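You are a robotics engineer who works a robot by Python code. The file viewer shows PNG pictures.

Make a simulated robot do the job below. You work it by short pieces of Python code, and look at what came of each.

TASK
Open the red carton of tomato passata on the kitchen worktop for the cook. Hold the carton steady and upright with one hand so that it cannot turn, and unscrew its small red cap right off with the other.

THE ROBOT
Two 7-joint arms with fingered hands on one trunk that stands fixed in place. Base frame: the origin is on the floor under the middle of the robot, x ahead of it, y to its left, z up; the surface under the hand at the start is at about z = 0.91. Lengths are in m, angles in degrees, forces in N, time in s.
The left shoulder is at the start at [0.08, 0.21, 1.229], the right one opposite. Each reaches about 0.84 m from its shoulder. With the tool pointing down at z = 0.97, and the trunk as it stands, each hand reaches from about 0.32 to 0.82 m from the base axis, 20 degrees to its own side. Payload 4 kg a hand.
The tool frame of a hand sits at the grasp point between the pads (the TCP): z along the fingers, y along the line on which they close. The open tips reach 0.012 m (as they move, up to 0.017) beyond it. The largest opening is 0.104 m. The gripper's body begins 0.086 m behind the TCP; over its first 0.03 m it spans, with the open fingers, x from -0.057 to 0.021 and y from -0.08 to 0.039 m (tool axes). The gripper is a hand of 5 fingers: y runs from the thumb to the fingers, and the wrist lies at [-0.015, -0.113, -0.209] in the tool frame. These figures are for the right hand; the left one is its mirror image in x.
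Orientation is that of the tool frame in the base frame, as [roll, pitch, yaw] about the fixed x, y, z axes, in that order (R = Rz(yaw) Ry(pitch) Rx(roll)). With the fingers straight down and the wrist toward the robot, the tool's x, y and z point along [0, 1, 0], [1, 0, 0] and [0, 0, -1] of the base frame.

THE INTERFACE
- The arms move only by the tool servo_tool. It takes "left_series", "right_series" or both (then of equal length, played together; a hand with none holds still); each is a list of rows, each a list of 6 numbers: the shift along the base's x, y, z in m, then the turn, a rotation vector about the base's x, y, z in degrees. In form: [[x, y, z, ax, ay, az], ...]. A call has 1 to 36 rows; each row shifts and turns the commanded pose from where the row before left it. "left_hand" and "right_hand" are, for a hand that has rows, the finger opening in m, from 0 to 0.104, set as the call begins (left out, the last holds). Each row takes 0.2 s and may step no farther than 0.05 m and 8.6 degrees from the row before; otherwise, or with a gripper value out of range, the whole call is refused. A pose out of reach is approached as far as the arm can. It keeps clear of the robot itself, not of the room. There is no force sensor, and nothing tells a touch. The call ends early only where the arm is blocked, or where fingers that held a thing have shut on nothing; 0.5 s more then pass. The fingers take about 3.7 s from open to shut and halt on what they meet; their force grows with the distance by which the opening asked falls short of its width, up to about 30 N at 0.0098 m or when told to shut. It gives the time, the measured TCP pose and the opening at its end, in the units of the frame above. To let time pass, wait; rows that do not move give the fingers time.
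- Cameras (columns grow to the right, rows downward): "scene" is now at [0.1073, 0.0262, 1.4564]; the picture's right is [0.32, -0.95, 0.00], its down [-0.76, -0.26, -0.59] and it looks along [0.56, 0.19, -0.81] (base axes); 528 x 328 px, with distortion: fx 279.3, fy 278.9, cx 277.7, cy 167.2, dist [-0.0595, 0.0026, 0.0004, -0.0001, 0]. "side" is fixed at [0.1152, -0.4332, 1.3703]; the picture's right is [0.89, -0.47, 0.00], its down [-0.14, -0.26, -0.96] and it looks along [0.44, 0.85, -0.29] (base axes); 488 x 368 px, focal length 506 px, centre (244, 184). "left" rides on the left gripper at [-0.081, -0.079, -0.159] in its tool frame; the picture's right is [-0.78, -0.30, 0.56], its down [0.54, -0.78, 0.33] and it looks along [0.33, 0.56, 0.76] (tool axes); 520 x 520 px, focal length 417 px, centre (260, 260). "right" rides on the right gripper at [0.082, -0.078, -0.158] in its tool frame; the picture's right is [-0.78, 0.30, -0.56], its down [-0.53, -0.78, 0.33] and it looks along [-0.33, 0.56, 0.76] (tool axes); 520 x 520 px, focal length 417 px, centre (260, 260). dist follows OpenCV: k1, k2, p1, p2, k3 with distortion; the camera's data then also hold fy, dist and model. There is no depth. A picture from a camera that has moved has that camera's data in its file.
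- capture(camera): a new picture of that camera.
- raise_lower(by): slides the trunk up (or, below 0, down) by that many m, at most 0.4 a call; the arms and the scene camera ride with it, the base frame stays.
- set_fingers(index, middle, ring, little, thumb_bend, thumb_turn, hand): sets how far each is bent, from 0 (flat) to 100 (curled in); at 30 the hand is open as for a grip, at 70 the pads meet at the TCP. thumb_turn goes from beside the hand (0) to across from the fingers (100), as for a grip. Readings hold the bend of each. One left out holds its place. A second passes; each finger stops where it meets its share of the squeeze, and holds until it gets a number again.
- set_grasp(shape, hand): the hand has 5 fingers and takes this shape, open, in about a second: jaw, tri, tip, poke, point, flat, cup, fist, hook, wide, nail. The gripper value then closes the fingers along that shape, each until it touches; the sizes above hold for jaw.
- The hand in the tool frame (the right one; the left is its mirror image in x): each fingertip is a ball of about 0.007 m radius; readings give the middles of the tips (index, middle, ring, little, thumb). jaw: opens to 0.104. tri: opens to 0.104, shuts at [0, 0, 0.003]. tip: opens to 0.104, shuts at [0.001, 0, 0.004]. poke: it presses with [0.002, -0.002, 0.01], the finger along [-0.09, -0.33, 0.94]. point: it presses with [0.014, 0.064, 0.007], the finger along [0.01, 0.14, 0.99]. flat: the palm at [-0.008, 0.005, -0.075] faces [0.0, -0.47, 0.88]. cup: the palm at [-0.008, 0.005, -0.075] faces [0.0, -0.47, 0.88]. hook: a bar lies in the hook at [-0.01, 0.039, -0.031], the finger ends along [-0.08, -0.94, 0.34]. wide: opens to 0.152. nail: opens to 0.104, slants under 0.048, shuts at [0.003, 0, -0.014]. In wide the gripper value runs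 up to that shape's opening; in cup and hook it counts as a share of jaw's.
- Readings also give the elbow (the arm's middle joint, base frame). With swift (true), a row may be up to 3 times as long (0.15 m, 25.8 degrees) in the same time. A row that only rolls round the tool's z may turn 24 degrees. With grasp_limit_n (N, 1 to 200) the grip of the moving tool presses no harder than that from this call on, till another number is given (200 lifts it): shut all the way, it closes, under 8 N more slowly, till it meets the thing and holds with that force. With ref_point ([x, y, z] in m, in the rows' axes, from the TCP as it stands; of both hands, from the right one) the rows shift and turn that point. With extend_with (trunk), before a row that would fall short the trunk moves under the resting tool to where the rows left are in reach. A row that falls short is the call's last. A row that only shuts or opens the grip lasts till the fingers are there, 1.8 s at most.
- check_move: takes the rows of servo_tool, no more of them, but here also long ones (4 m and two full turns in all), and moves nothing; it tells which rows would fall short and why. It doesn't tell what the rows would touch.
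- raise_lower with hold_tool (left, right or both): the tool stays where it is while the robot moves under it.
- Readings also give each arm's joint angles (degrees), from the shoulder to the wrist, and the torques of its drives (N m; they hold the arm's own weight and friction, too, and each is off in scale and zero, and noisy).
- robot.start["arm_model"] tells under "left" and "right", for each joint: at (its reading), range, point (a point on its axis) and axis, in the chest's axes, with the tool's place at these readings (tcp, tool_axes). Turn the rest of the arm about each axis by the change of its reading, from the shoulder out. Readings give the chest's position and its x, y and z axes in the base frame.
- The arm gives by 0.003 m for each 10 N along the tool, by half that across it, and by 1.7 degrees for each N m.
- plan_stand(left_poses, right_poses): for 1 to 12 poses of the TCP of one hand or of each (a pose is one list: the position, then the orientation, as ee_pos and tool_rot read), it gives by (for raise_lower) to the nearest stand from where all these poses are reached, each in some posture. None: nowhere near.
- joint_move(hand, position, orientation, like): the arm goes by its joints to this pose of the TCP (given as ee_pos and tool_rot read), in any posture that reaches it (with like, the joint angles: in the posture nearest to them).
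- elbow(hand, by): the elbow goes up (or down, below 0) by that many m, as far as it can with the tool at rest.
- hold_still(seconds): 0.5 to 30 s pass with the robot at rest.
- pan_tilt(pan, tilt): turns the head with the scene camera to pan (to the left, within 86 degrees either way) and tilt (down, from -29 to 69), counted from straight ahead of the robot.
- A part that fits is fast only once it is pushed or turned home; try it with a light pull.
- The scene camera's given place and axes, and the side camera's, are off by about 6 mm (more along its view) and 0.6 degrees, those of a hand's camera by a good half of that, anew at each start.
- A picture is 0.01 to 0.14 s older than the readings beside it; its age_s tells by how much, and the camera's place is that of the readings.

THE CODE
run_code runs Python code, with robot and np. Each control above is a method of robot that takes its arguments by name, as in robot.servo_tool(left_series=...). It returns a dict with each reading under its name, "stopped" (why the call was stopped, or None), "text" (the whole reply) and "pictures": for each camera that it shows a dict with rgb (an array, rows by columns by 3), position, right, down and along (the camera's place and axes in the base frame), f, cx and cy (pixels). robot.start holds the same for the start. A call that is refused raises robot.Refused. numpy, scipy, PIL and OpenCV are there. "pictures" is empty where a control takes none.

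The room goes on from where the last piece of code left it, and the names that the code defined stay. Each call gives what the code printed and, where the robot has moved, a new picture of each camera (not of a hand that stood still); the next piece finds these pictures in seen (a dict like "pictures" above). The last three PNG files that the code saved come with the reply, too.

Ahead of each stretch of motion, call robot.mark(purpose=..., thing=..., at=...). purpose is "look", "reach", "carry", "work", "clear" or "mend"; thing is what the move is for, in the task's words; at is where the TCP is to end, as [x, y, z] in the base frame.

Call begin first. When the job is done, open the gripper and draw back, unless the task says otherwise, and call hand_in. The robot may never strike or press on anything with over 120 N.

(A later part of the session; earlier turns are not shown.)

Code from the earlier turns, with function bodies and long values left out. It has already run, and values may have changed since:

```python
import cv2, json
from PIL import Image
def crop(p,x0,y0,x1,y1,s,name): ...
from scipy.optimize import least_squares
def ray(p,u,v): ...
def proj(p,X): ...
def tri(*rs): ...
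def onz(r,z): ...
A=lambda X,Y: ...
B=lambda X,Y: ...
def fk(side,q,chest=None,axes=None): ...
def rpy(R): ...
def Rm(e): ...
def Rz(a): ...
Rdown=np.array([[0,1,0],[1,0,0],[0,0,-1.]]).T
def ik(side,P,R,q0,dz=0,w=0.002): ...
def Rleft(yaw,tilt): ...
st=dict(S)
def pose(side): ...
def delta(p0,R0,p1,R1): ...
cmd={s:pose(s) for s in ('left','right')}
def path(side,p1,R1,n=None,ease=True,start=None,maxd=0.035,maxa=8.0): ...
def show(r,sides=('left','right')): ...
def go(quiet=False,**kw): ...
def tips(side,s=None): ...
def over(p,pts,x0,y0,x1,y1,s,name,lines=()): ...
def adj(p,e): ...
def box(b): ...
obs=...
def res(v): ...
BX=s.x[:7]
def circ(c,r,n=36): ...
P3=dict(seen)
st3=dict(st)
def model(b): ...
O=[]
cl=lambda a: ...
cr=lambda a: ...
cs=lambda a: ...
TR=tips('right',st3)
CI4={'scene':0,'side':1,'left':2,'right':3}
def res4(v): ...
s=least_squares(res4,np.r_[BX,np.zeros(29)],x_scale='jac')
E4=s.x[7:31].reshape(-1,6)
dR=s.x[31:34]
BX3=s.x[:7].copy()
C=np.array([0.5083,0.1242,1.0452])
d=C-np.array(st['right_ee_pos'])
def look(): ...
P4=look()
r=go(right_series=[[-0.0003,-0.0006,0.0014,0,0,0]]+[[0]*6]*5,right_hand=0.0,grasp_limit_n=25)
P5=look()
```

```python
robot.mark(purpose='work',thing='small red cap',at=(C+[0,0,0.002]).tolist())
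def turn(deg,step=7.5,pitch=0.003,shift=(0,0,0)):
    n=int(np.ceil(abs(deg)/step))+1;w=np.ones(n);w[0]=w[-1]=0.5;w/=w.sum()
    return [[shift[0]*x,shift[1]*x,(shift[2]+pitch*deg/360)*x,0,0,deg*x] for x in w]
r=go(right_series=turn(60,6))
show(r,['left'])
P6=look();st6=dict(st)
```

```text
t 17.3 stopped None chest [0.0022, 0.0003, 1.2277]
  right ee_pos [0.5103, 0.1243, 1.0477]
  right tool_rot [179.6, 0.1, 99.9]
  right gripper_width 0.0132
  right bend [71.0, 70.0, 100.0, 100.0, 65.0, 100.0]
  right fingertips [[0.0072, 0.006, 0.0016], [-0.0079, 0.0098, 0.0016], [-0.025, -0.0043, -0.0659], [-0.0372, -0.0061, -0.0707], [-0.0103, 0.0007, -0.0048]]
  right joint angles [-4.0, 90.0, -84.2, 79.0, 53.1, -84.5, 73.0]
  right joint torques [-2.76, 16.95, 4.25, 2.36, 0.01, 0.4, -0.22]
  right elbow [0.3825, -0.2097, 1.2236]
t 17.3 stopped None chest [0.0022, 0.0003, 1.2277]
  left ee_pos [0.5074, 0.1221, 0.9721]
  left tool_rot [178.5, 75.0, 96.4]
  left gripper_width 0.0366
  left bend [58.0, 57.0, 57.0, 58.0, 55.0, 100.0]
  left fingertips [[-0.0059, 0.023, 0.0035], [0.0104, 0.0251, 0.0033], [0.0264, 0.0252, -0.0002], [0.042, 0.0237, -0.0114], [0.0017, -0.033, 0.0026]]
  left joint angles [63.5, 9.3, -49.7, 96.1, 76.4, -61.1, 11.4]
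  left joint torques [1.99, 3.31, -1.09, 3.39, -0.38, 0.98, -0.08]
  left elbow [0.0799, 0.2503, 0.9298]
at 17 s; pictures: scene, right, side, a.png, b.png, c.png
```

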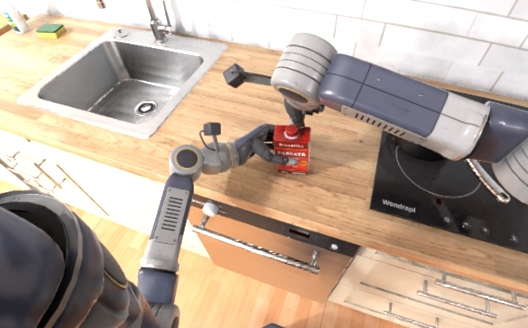

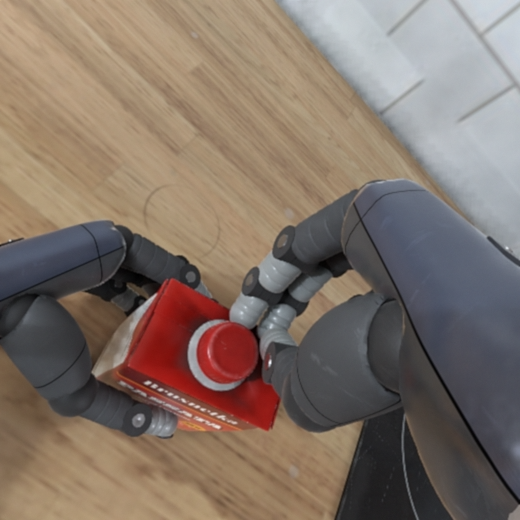

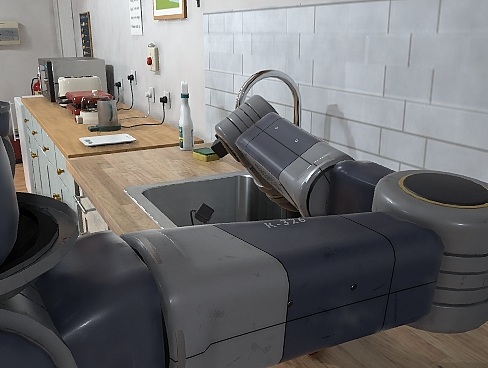

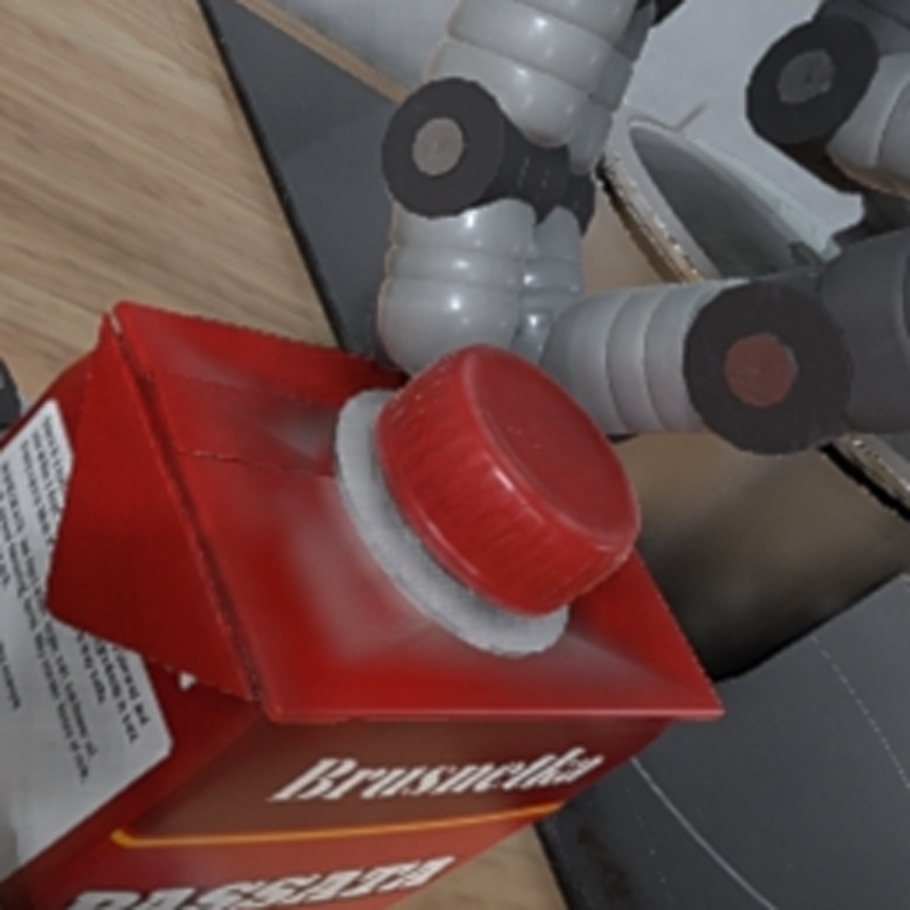

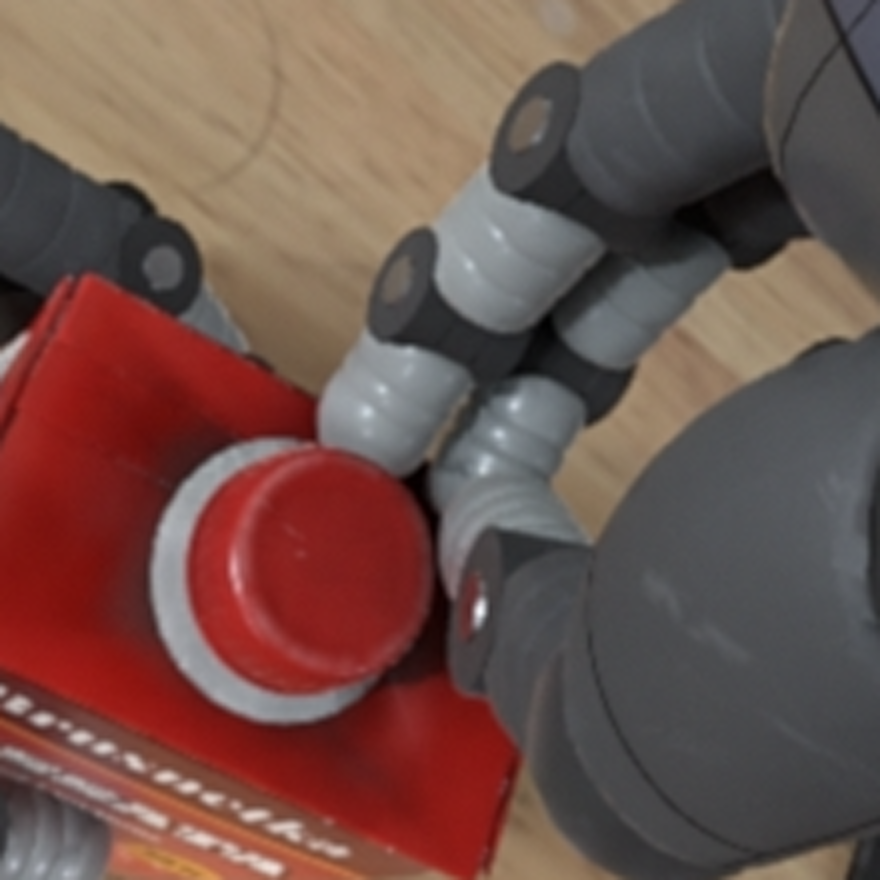

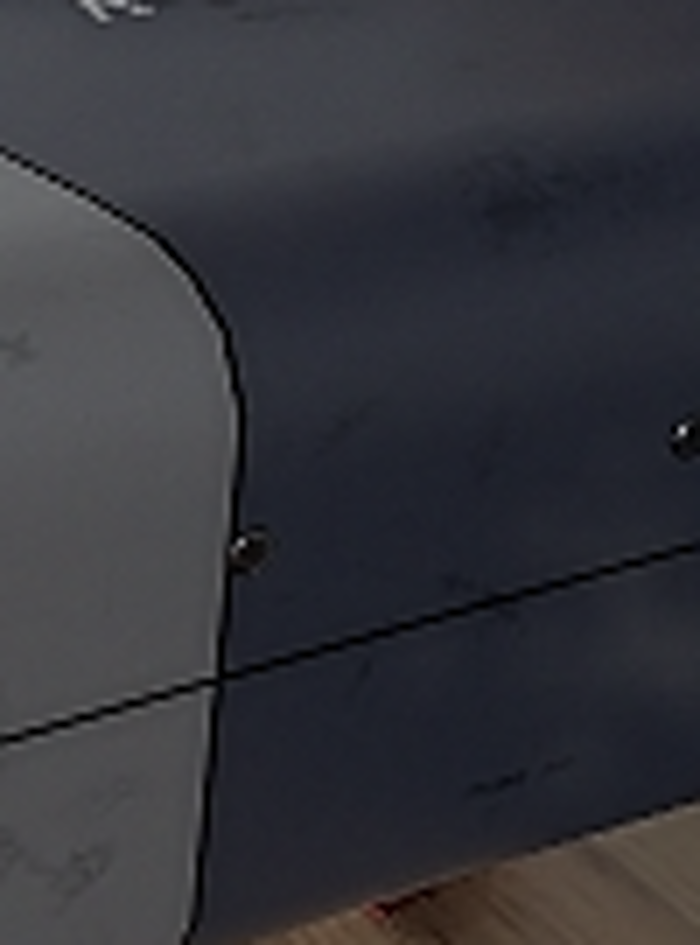

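```python
tgt=cmd['right'][0]+[0.008,-0.010,0.02]
robot.mark(purpose='mend',thing='small red cap',at=tgt.tolist())
r=go(right_series=[[0.003,-0.004,0.001,0,0,0],[0.003,-0.004,0.005,0,0,0],[0.002,-0.002,0.008,0,0,0],[0,0,0.006,0,0,0]],right_hand=0.044)
show(r,['left'])
P7=look();st7=dict(st)
over(adj(P7['left'],E4[2]),[],180,170,440,430,4,'a.png',model(BX3))
a=np.hstack([cv2.resize(np.ascontiguousarray(p['right']['rgb'][y-50:y+50,x-50:x+50]),None,fx=5,fy=5,interpolation=cv2.INTER_CUBIC) for p,x,y in [(P4,252,338),(P5,250,338),(P6,228,352)]])
Image.fromarray(a).save('c.png')
```

```text
t 18.5 stopped None chest [0.0027, 0.0005, 1.228]
  right ee_pos [0.5167, 0.1151, 1.065]
  right tool_rot [180.0, -0.1, 100.1]
  right gripper_width 0.0454
  right bend [53.0, 53.0, 95.0, 97.0, 52.0, 100.0]
  right fingertips [[0.0089, 0.0293, 0.0038], [-0.0086, 0.0295, 0.0042], [-0.0247, -0.0071, -0.0553], [-0.0367, -0.0073, -0.062], [-0.0001, -0.0312, 0.0032]]
  right joint angles [-2.3, 92.4, -83.0, 78.9, 55.9, -84.8, 70.6]
  right joint torques [-0.91, 16.68, 2.92, 0.35, -0.51, 0.2, -0.26]
  right elbow [0.3807, -0.2178, 1.2402]
t 18.5 stopped None chest [0.0027, 0.0005, 1.228]
  left ee_pos [0.5093, 0.1221, 0.9696]
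  left tool_rot [179.8, 74.9, 97.6]
  left gripper_width 0.0361
  left bend [55.0, 55.0, 56.0, 58.0, 55.0, 100.0]
  left fingertips [[-0.0062, 0.0259, 0.0036], [0.0116, 0.0257, 0.0031], [0.0278, 0.0258, 0.0006], [0.0436, 0.0249, -0.0119], [-0.0015, -0.0294, 0.0026]]
  left joint angles [63.1, 9.8, -49.8, 95.6, 76.5, -60.9, 11.5]
  left joint torques [2.21, 4.1, 0.12, 7.32, 1.41, 0.86, -0.04]
  left elbow [0.0849, 0.2491, 0.9296]
at 19 s; pictures: scene, right, left, side, b.png, a.png, c.png
```

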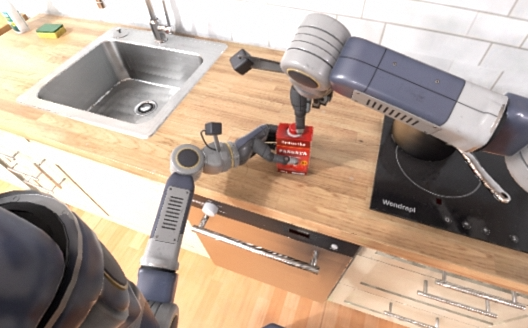

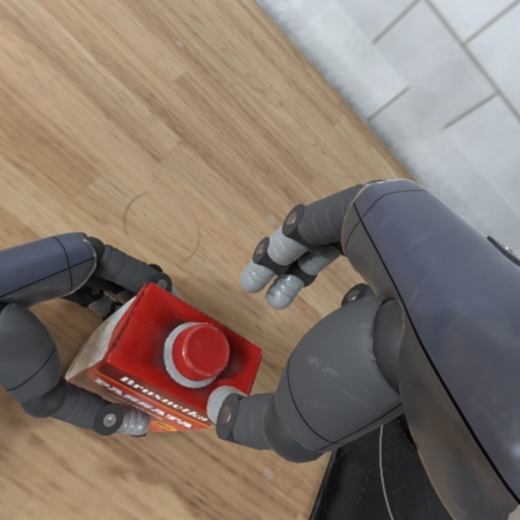

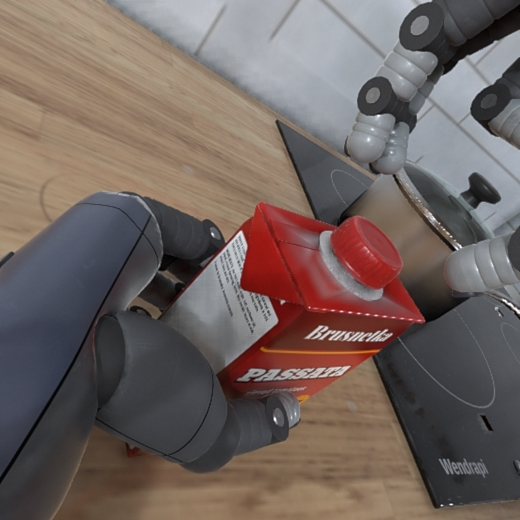

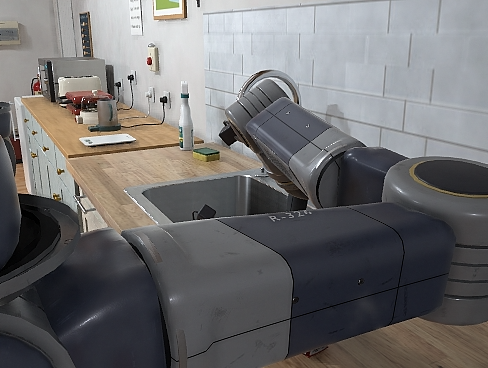

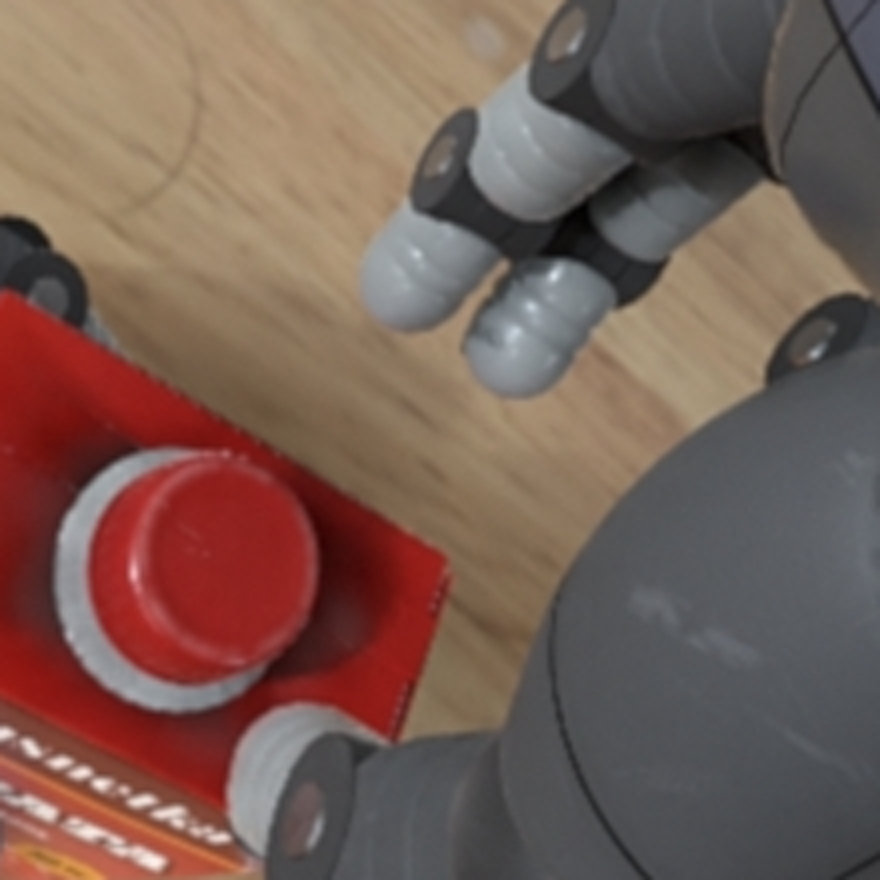

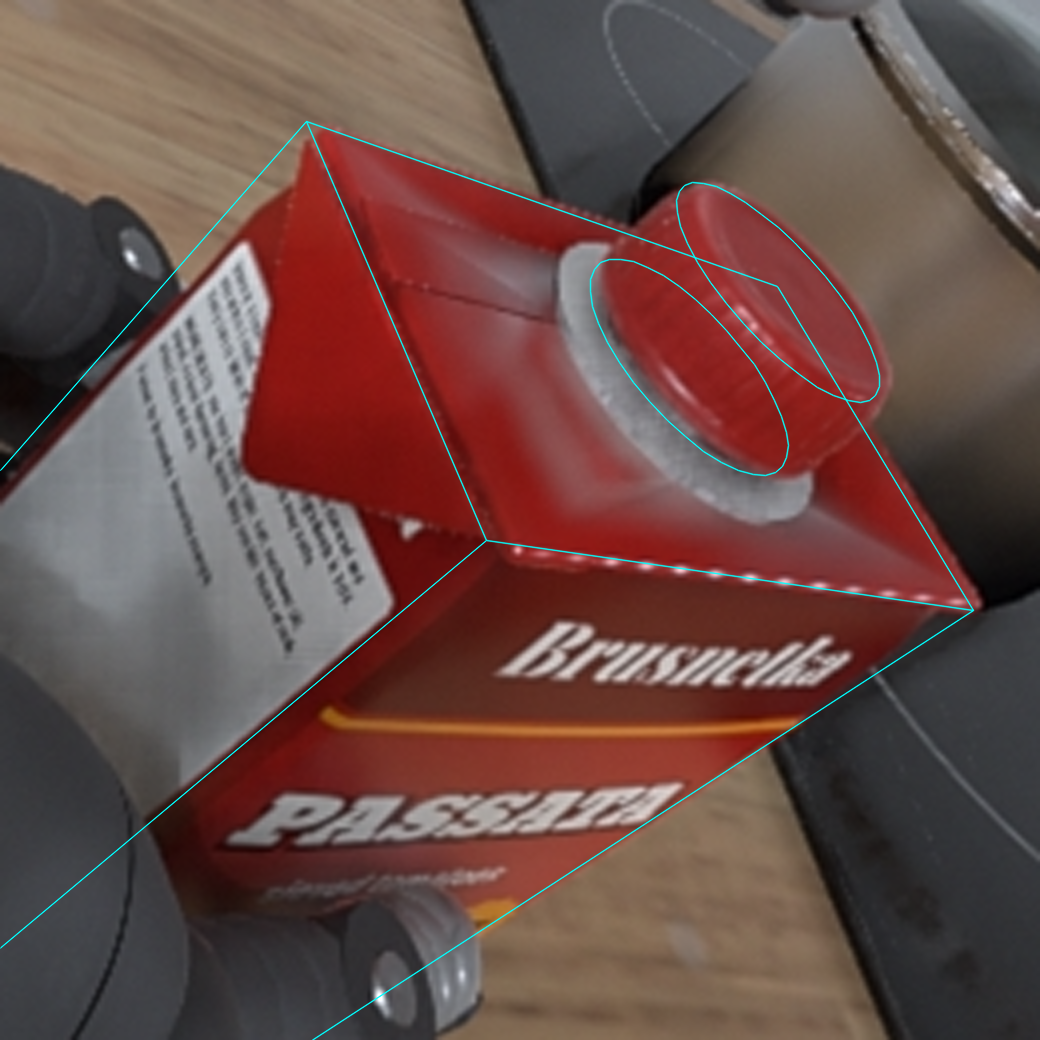

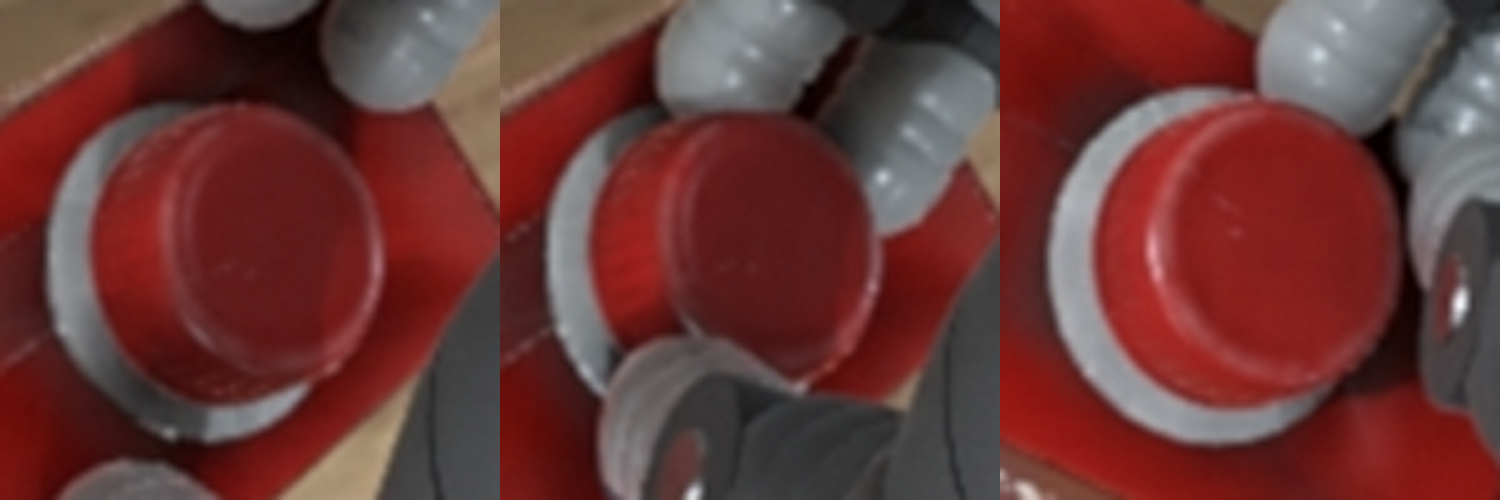

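```python
def capmask(p):
    im=p['rgb'].astype(float);return im
def topview(p,c,half=0.03,n=480):
    q=adj(p,E4[3]);g=np.linspace(half,-half,n)
    X,Y=np.meshgrid(g,g,indexing='ij')
    W=np.c_[X.ravel()+c[0],Y.ravel()+c[1],np.full(n*n,c[2])]
    uv=proj(q,W).reshape(n,n,2).astype(np.float32)-0.5
    return cv2.remap(np.ascontiguousarray(p['rgb']),uv[...,0],uv[...,1],cv2.INTER_CUBIC)
for P,uv in [(P3,cr((486,463))),(P4,(150+428/4,210+505/4)),(P5,(150+416/4,210+513/4)),(P6,(150+332/4,210+563/4)),(P7,(206.25,350.5))]:
    print(onz(ray(adj(P['right'],E4[3]),*uv),1.0474))
def enh(im):
    g=im[...,1].astype(np.float32)+im[...,2];g=g-cv2.GaussianBlur(g,(0,0),14)
    return cv2.cvtColor(np.clip(110+g*5,0,255).astype(np.uint8),cv2.COLOR_GRAY2RGB)
ims=[topview(P['right'],[0.508,0.1245,1.0474],0.02,400) for P in (P3,P4,P7)]
Image.fromarray(np.vstack([np.hstack(ims),np.hstack([enh(i) for i in ims])])).save('a.png')
```

```text
[0.5087 0.124  1.0474]
[0.5082 0.1222 1.0474]
[0.5069 0.1235 1.0474]
[0.5009 0.1268 1.0474]
[0.5076 0.1225 1.0474]
at 19 s; pictures: a.png
```

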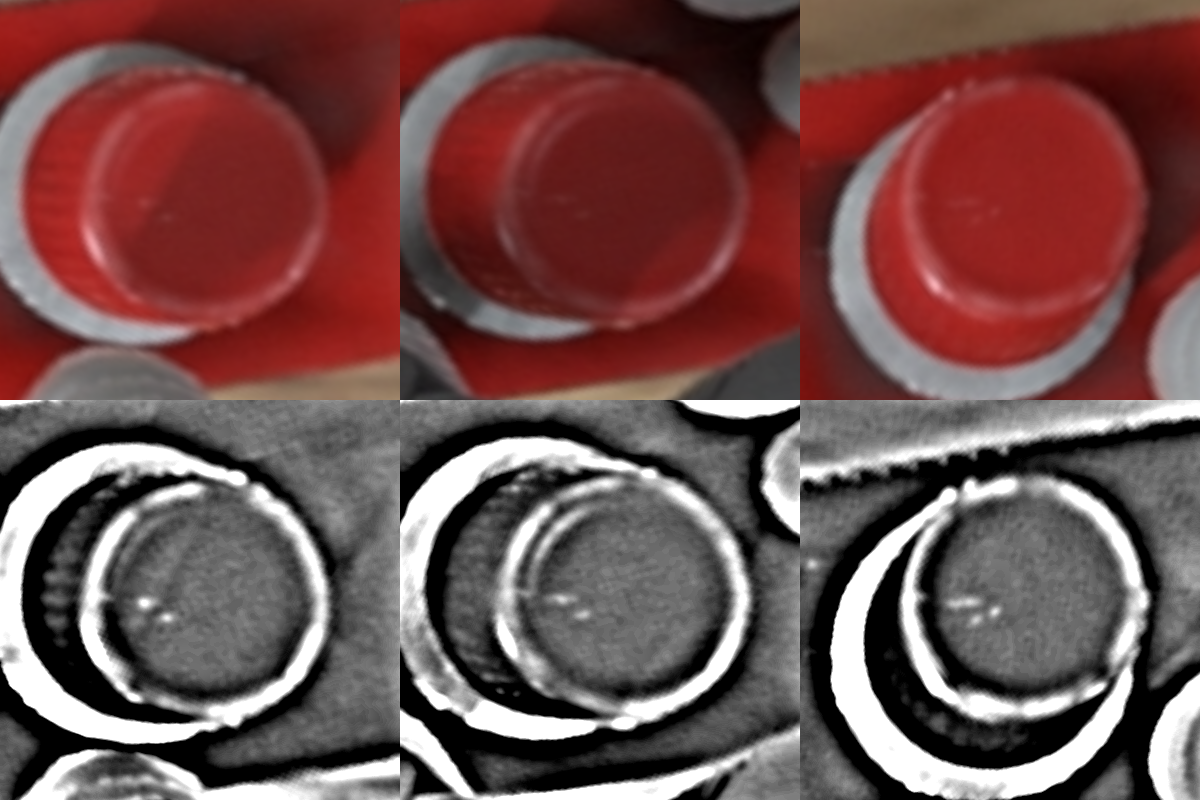

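```python
C=np.array([0.508,0.1235,1.0450])
robot.mark(purpose='mend',thing='small red cap',at=C.tolist())
R1=Rz(-20)@Rdown
mid=C+[0,0,0.014]
rows=path('right',mid,R1,n=5)+path('right',C,R1,n=3,start=(mid,R1))
r=go(right_series=rows,right_hand=0.04)
P8=look()
print(onz(ray(adj(P8['right'],E4[3]),255,337),1.0474))
```

```text
t 20.7 stopped None chest [0.0038, 0.0014, 1.226]
  right ee_pos [0.5069, 0.1219, 1.0457]
  right tool_rot [-179.9, 0.2, 70.3]
  right gripper_width 0.0391
  right bend [55.0, 55.0, 95.0, 96.0, 55.0, 100.0]
  right fingertips [[0.0092, 0.0272, 0.0043], [-0.0095, 0.0271, 0.0034], [-0.0247, -0.0071, -0.0553], [-0.036, -0.0084, -0.0619], [-0.0001, -0.0285, 0.0034]]
  right joint angles [-14.4, 91.3, -85.6, 68.4, 52.8, -101.3, 97.5]
  right joint torques [-0.16, 16.83, 2.84, 0.93, -0.63, -0.05, -0.17]
  right elbow [0.3761, -0.1563, 1.23]
[0.5076 0.1174 1.0474]
at 21 s; pictures: scene, right, side, a.png, b.png, c.png
```

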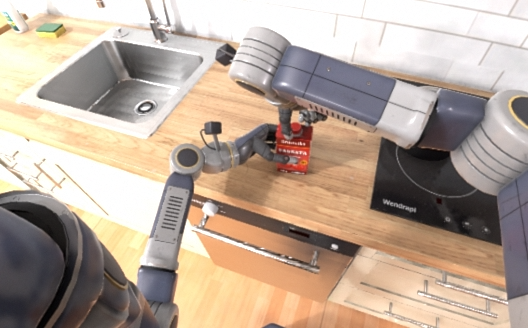

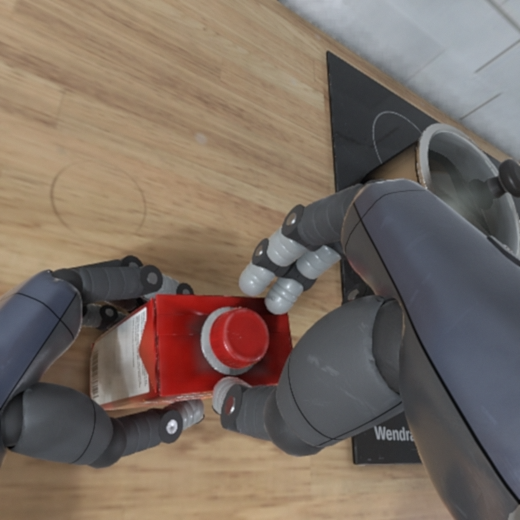

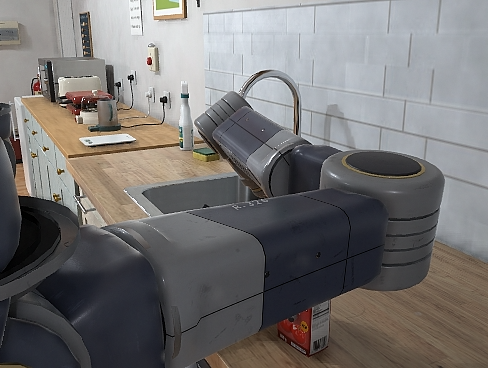

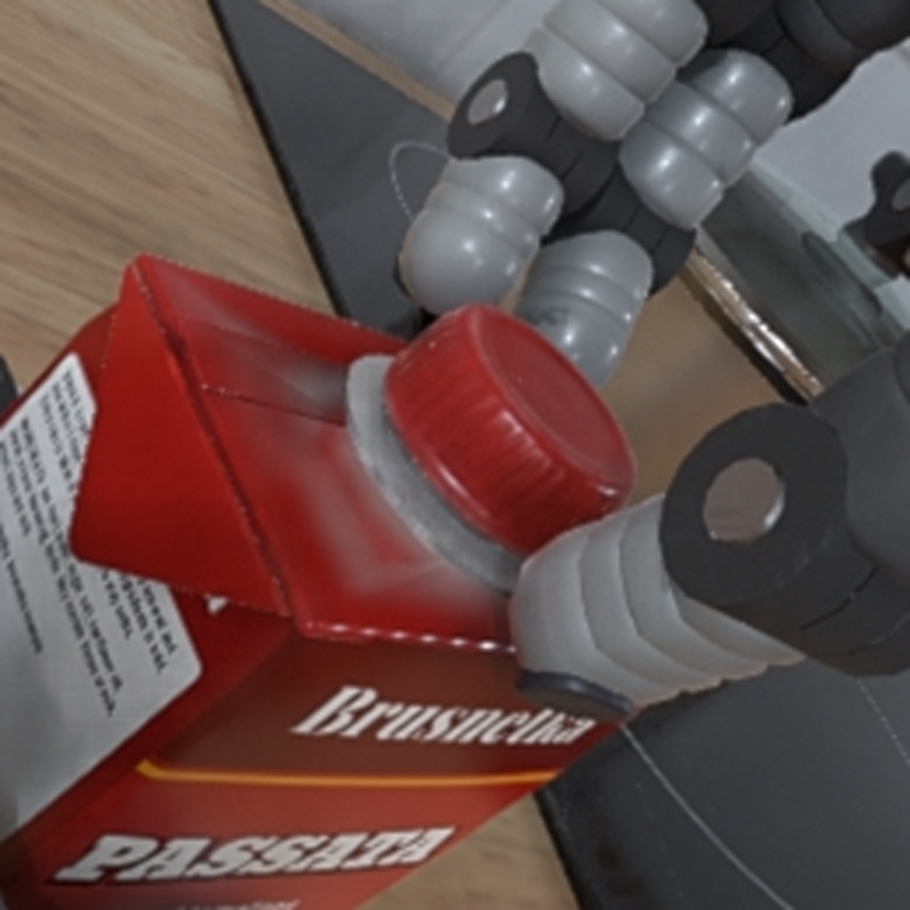

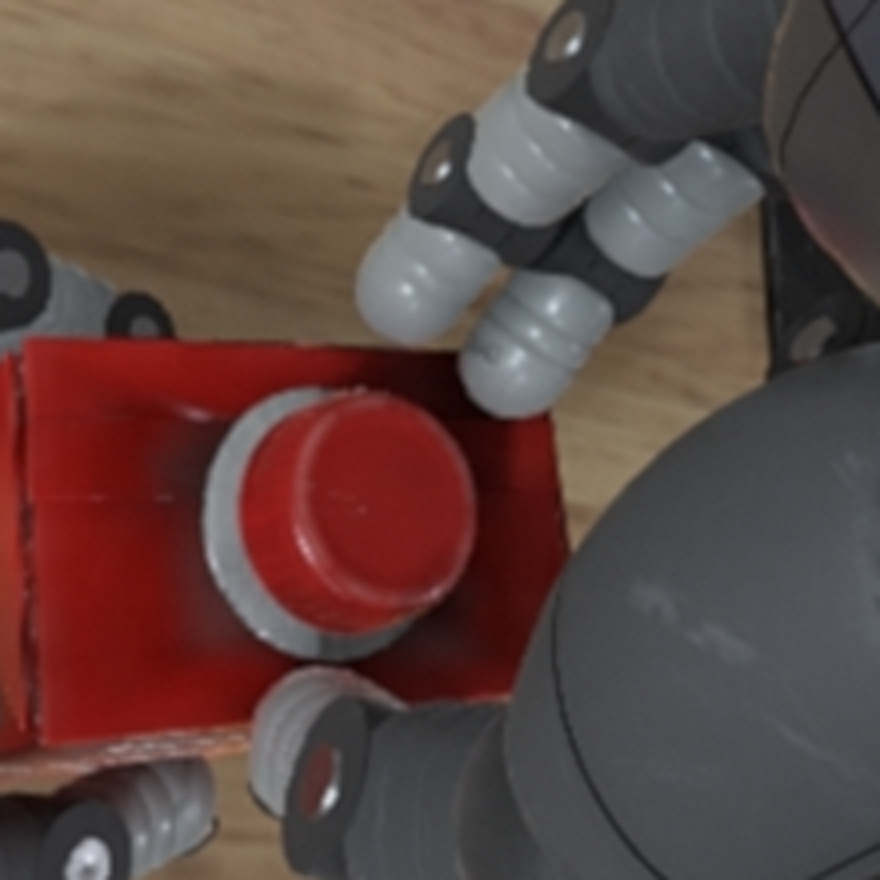

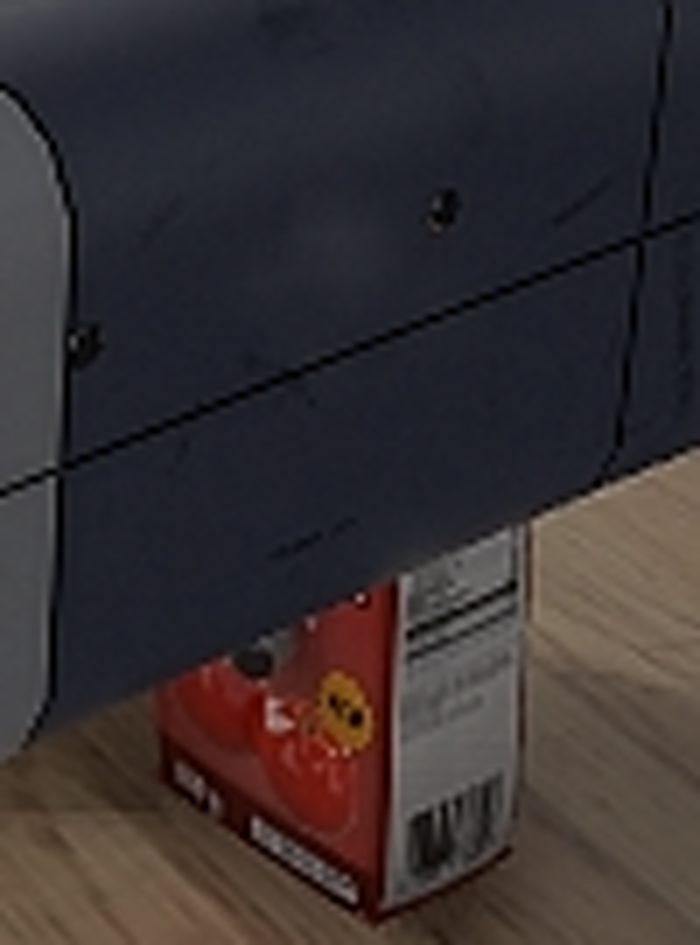

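```python
def T2(P,a,b):
    return tri(ray(adj(P['left'],E4[2]),220+a[0]/3.5,130+a[1]/3.5),(lambda r:(r[0]+dR,r[1]))(ray(adj(P['right'],E4[3]),150+b[0]/4,210+b[1]/4)))
c,e=T2(P8,(553,402),(385,502));print(c,e)
R=pose('right')[1]
for n,a,b in [('index',(462,258),(408,290)),('middle',(562,335),(515,364)),('thumb',(595,622),(320,738))]:
    x,e=T2(P8,a,b);print(n,x,e,'tool rel cap top',R.T@(x-c))
print(tips('right')+dR)
```

```text
[0.5088 0.1231 1.0427] [np.float64(0.00016800577922379008), np.float64(0.00016800577922369887)]
index [0.5374 0.1186 1.039 ] [np.float64(0.0005280407064362039), np.float64(0.0005280407064363525)] tool rel cap top [0.0053 0.0285 0.0036]
middle [0.5312 0.1025 1.0392] [np.float64(0.0010216976211703606), np.float64(0.0010216976211703077)] tool rel cap top [-0.0119  0.028   0.0034]
thumb [0.4826 0.128  1.0385] [np.float64(6.445726990080937e-05), np.float64(6.445726990086432e-05)] tool rel cap top [-0.0043 -0.0263  0.0042]
[[0.5363 0.1232 1.0382]
 [0.5299 0.1056 1.0392]
 [0.4927 0.103  1.098 ]
 [0.4877 0.0928 1.1046]
 [0.4807 0.1332 1.0392]]
at 21 s; pictures: none, as the robot has not moved
```

```python
r=go(right_series=[[-0.0003,0.0022,-0.0024,0,0,0]]+[[0]*6]*5,right_hand=0.0,grasp_limit_n=200)
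show(r,['left'])
P9=look();st9=dict(st)
```

```text
t 22.3 stopped None chest [0.0038, 0.0014, 1.226]
  right ee_pos [0.5061, 0.1231, 1.0437]
  right tool_rot [-180.0, 0.1, 70.4]
  right gripper_width 0.0191
  right bend [63.0, 65.0, 97.0, 99.0, 62.0, 100.0]
  right fingertips [[0.0088, 0.0167, 0.0027], [-0.0094, 0.0146, 0.0043], [-0.0248, -0.0069, -0.0584], [-0.0358, -0.007, -0.0649], [0.0, -0.0173, 0.0027]]
  right joint angles [-15.0, 91.1, -85.7, 67.9, 52.6, -101.1, 97.5]
  right joint torques [-0.78, 17.21, 3.28, 0.97, -0.52, 0.07, -0.1]
  right elbow [0.3768, -0.153, 1.2311]
t 22.3 stopped None chest [0.0038, 0.0014, 1.226]
  left ee_pos [0.5094, 0.1222, 0.97]
  left tool_rot [-179.8, 74.9, 98.1]
  left gripper_width 0.0357
  left bend [55.0, 55.0, 55.0, 57.0, 55.0, 100.0]
  left fingertips [[-0.0062, 0.0259, 0.0036], [0.0116, 0.0257, 0.0031], [0.0273, 0.0267, 0.0013], [0.0432, 0.0261, -0.011], [-0.0002, -0.0304, 0.0032]]
  left joint angles [63.1, 9.9, -49.7, 95.8, 76.5, -61.0, 11.9]
  left joint torques [1.54, 4.04, -0.73, 7.32, 1.32, 0.69, -0.06]
  left elbow [0.0844, 0.2515, 0.9281]
at 22 s; pictures: scene, right, side, a.png, b.png, c.png
```

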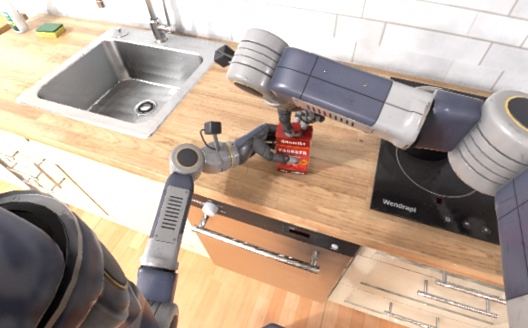

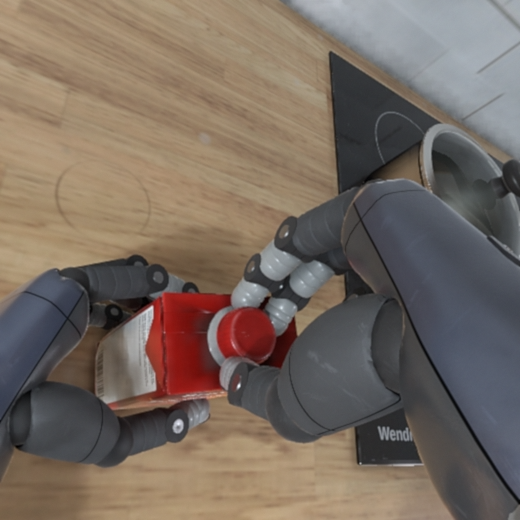

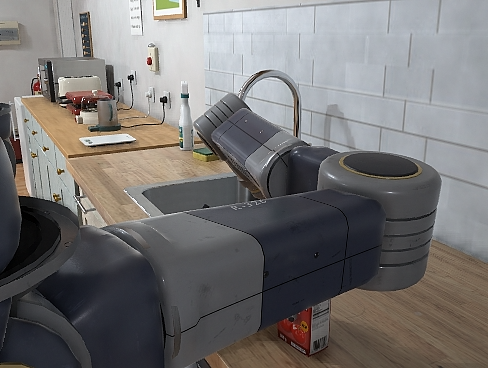

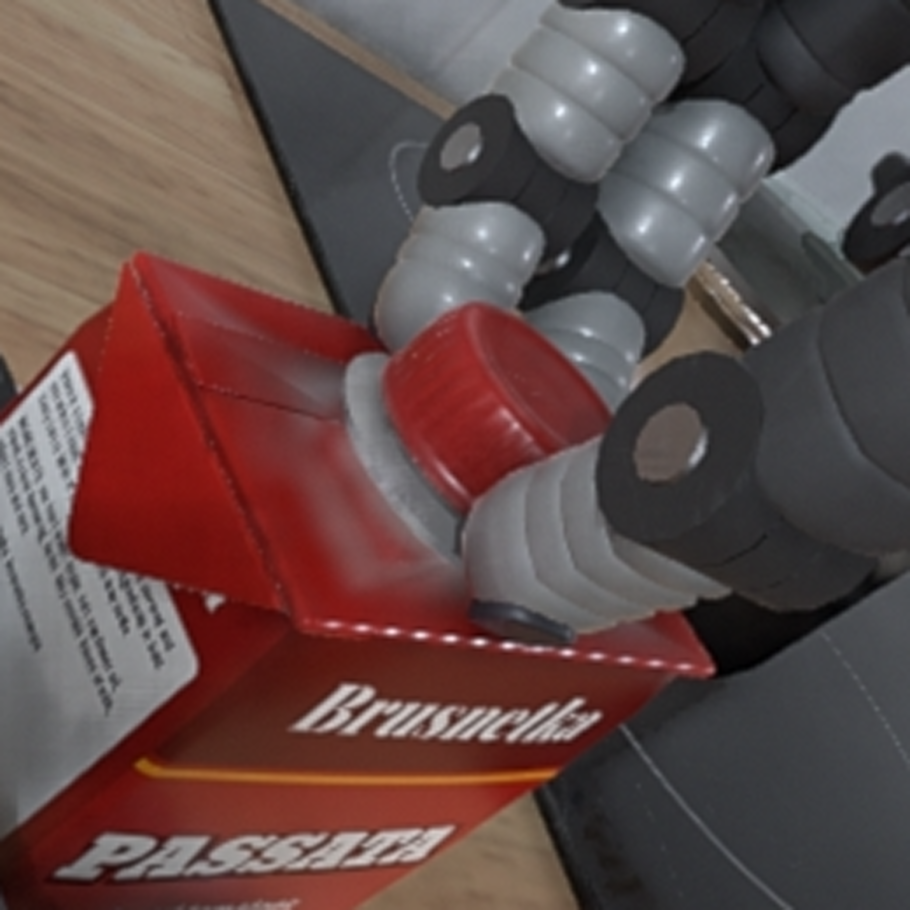

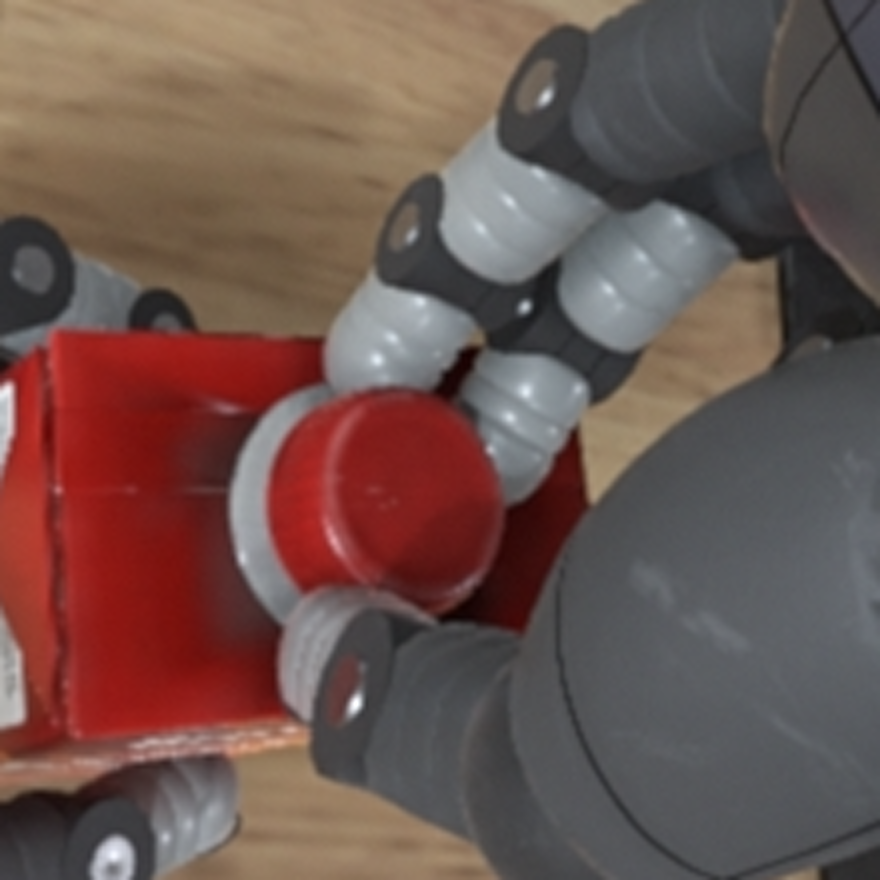

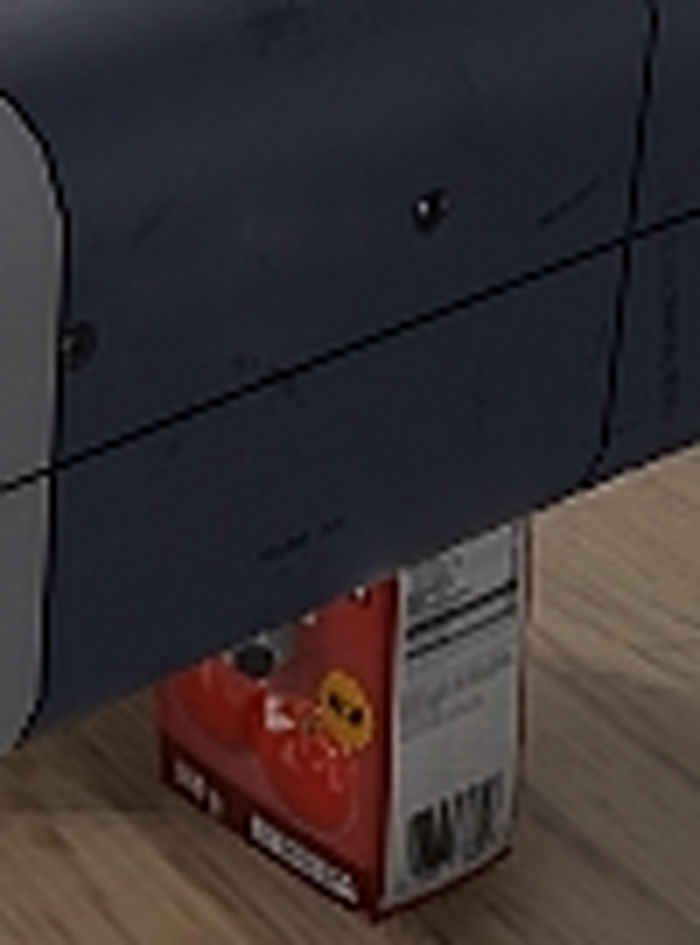

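```python
robot.mark(purpose='work',thing='small red cap',at=[0.507,0.124,1.044])
LOG=[]
def snap():
    P={c:robot.capture(camera=c)['pictures'][c] for c in ('left','right')}
    LOG.append((dict(st),P))
    f=np.array(st['right_fingertips'])[[0,1,4]]*1000
    print('yaw',st['right_tool_rot'],st['right_ee_pos'],'w',st['right_gripper_width'],f.round(1).tolist(),'\n    T',st['right_joint torques'],'L',st['left_ee_pos'],st['left_tool_rot'],st['left_joint torques'])
    return f
def sheet(items):
    a=[cv2.resize(np.ascontiguousarray(P['left']['rgb'][140:380,230:470]),(400,400),interpolation=cv2.INTER_CUBIC) for s,P in items]
    b=[cv2.resize(np.ascontiguousarray(P['right']['rgb'][260:410,175:325]),(400,400),interpolation=cv2.INTER_CUBIC) for s,P in items]
    Image.fromarray(np.vstack([np.hstack(a),np.hstack(b),np.hstack([enh(x) for x in b])])).save('a.png')
f0=snap()
for i in range(2):
    r=go(quiet=True,right_series=turn(10,3,0,shift=(-0.001,-0.0005,-0.0015) if i==0 else (0,0,0)))
    f=snap()
    if r['stopped'] or np.abs(f-f0).max()>3.5: print('stop',r['stopped']);break
sheet(LOG[-3:])
```

```text
yaw [-180.0, 0.1, 70.4] [0.5061, 0.1231, 1.0437] w 0.0191 [[8.8, 16.7, 2.7], [-9.4, 14.6, 4.3], [0.0, -17.3, 2.7]] 
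    T [-0.78, 17.21, 3.28, 0.97, -0.52, 0.07, -0.1] L [0.5094, 0.1222, 0.97] [-179.8, 74.9, 98.1] [1.54, 4.04, -0.73, 7.32, 1.32, 0.69, -0.06]
yaw [179.9, 0.0, 79.9] [0.5052, 0.1245, 1.0426] w 0.0164 [[9.7, 17.6, 4.4], [-12.2, 10.9, 2.7], [1.9, -16.5, 2.6]] 
    T [-0.94, 16.4, 2.97, 1.13, -0.37, 0.32, -0.17] L [0.5096, 0.1225, 0.9701] [179.0, 74.9, 96.9] [1.04, 3.88, -1.26, 7.15, 1.29, 0.19, 0.02]
stop None
at 24 s; pictures: scene, right, side, a.png
```

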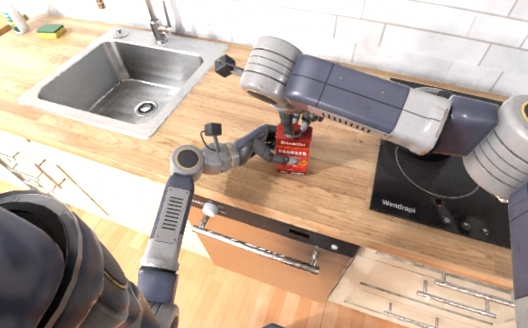

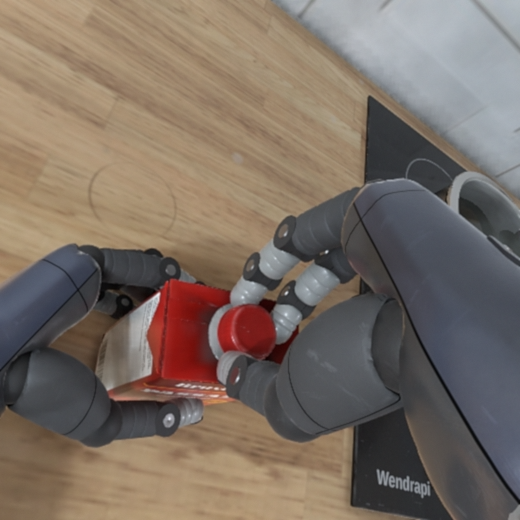

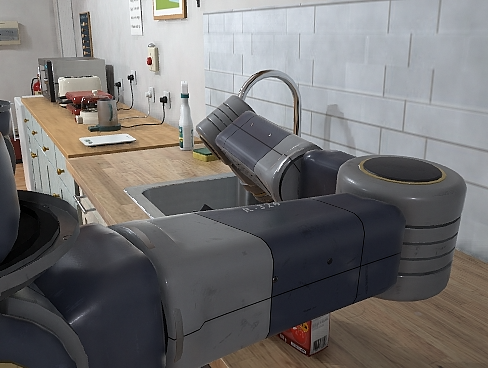

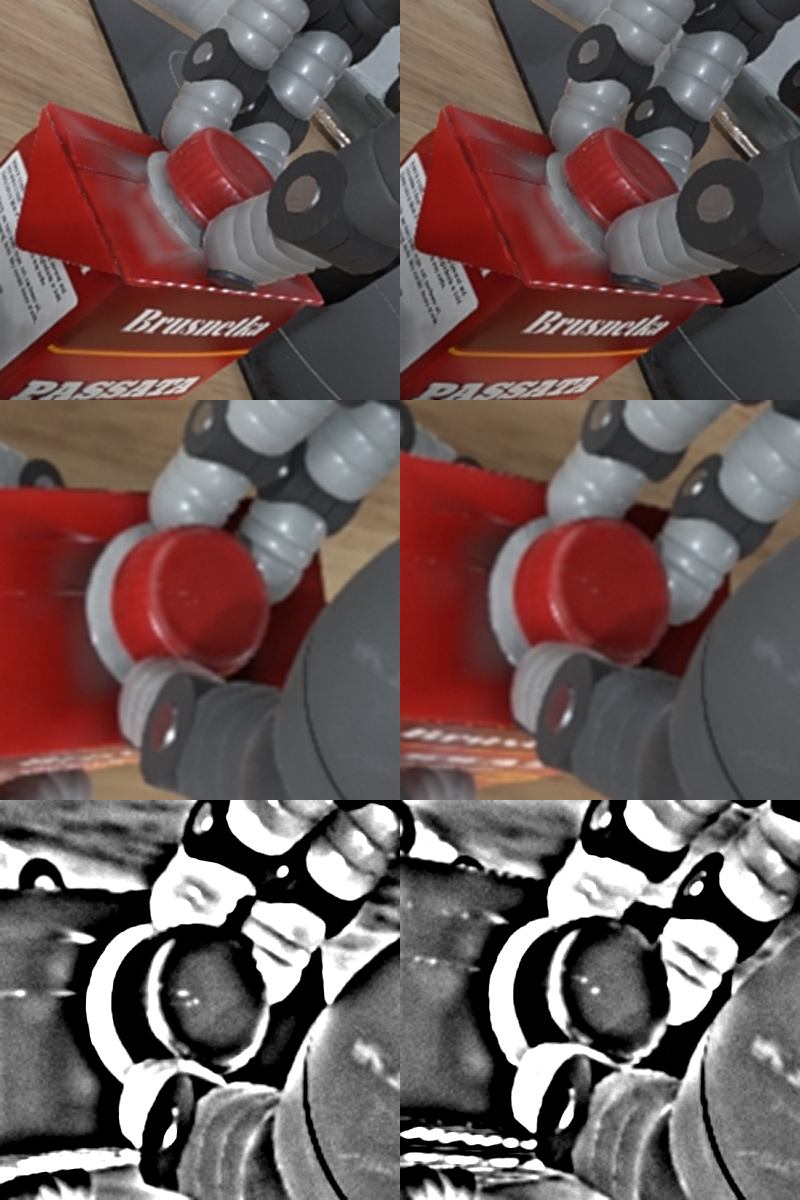

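```python
r=robot.hold_still(seconds=1.0);st.update(r);snap();show(r,['right'])
a=[cv2.resize(np.ascontiguousarray(P['right']['rgb'][240:410,195:315]),None,fx=4,fy=4,interpolation=cv2.INTER_CUBIC) for s,P in LOG[-3:]]
Image.fromarray(np.hstack(a)).save('a.png')
ims=[topview(P['right'],[0.506,0.1235,1.0474],0.02,400) for s,P in LOG[-3:]]
Image.fromarray(np.vstack([np.hstack(ims),np.hstack([enh(i) for i in ims])])).save('b.png')
a=[cv2.resize(np.ascontiguousarray(P['left']['rgb'][170:340,300:450]),None,fx=4,fy=4,interpolation=cv2.INTER_CUBIC) for s,P in (LOG[-3],LOG[-1])]
Image.fromarray(np.hstack(a)).save('c.png')
```

```text
yaw [179.9, 0.0, 79.7] [0.5052, 0.1243, 1.0425] w 0.0161 [[9.7, 17.6, 4.4], [-12.2, 10.9, 2.7], [1.6, -17.4, 1.4]] 
    T [-1.1, 15.89, 2.62, 0.82, -0.36, 0.19, -0.21] L [0.5096, 0.1224, 0.97] [179.0, 74.9, 96.9] [0.88, 3.02, -1.35, 7.39, 1.38, 0.42, 0.01]
t 24.8 stopped None chest [0.0034, 0.001, 1.2304]
  right ee_pos [0.5052, 0.1243, 1.0425]
  right tool_rot [179.9, 0.0, 79.7]
  right gripper_width 0.0161
  right bend [63.0, 68.0, 100.0, 100.0, 62.0, 100.0]
  right fingertips [[0.0097, 0.0176, 0.0044], [-0.0122, 0.0109, 0.0027], [-0.025, -0.0042, -0.0659], [-0.0369, -0.0065, -0.0699], [0.0016, -0.0174, 0.0014]]
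  right joint angles [-11.3, 90.5, -85.9, 73.1, 52.0, -96.0, 91.2]
  right joint torques [-1.1, 15.89, 2.62, 0.82, -0.36, 0.19, -0.21]
  right elbow [0.3781, -0.1724, 1.2318]
at 25 s; pictures: scene, side, a.png, b.png, c.png
```

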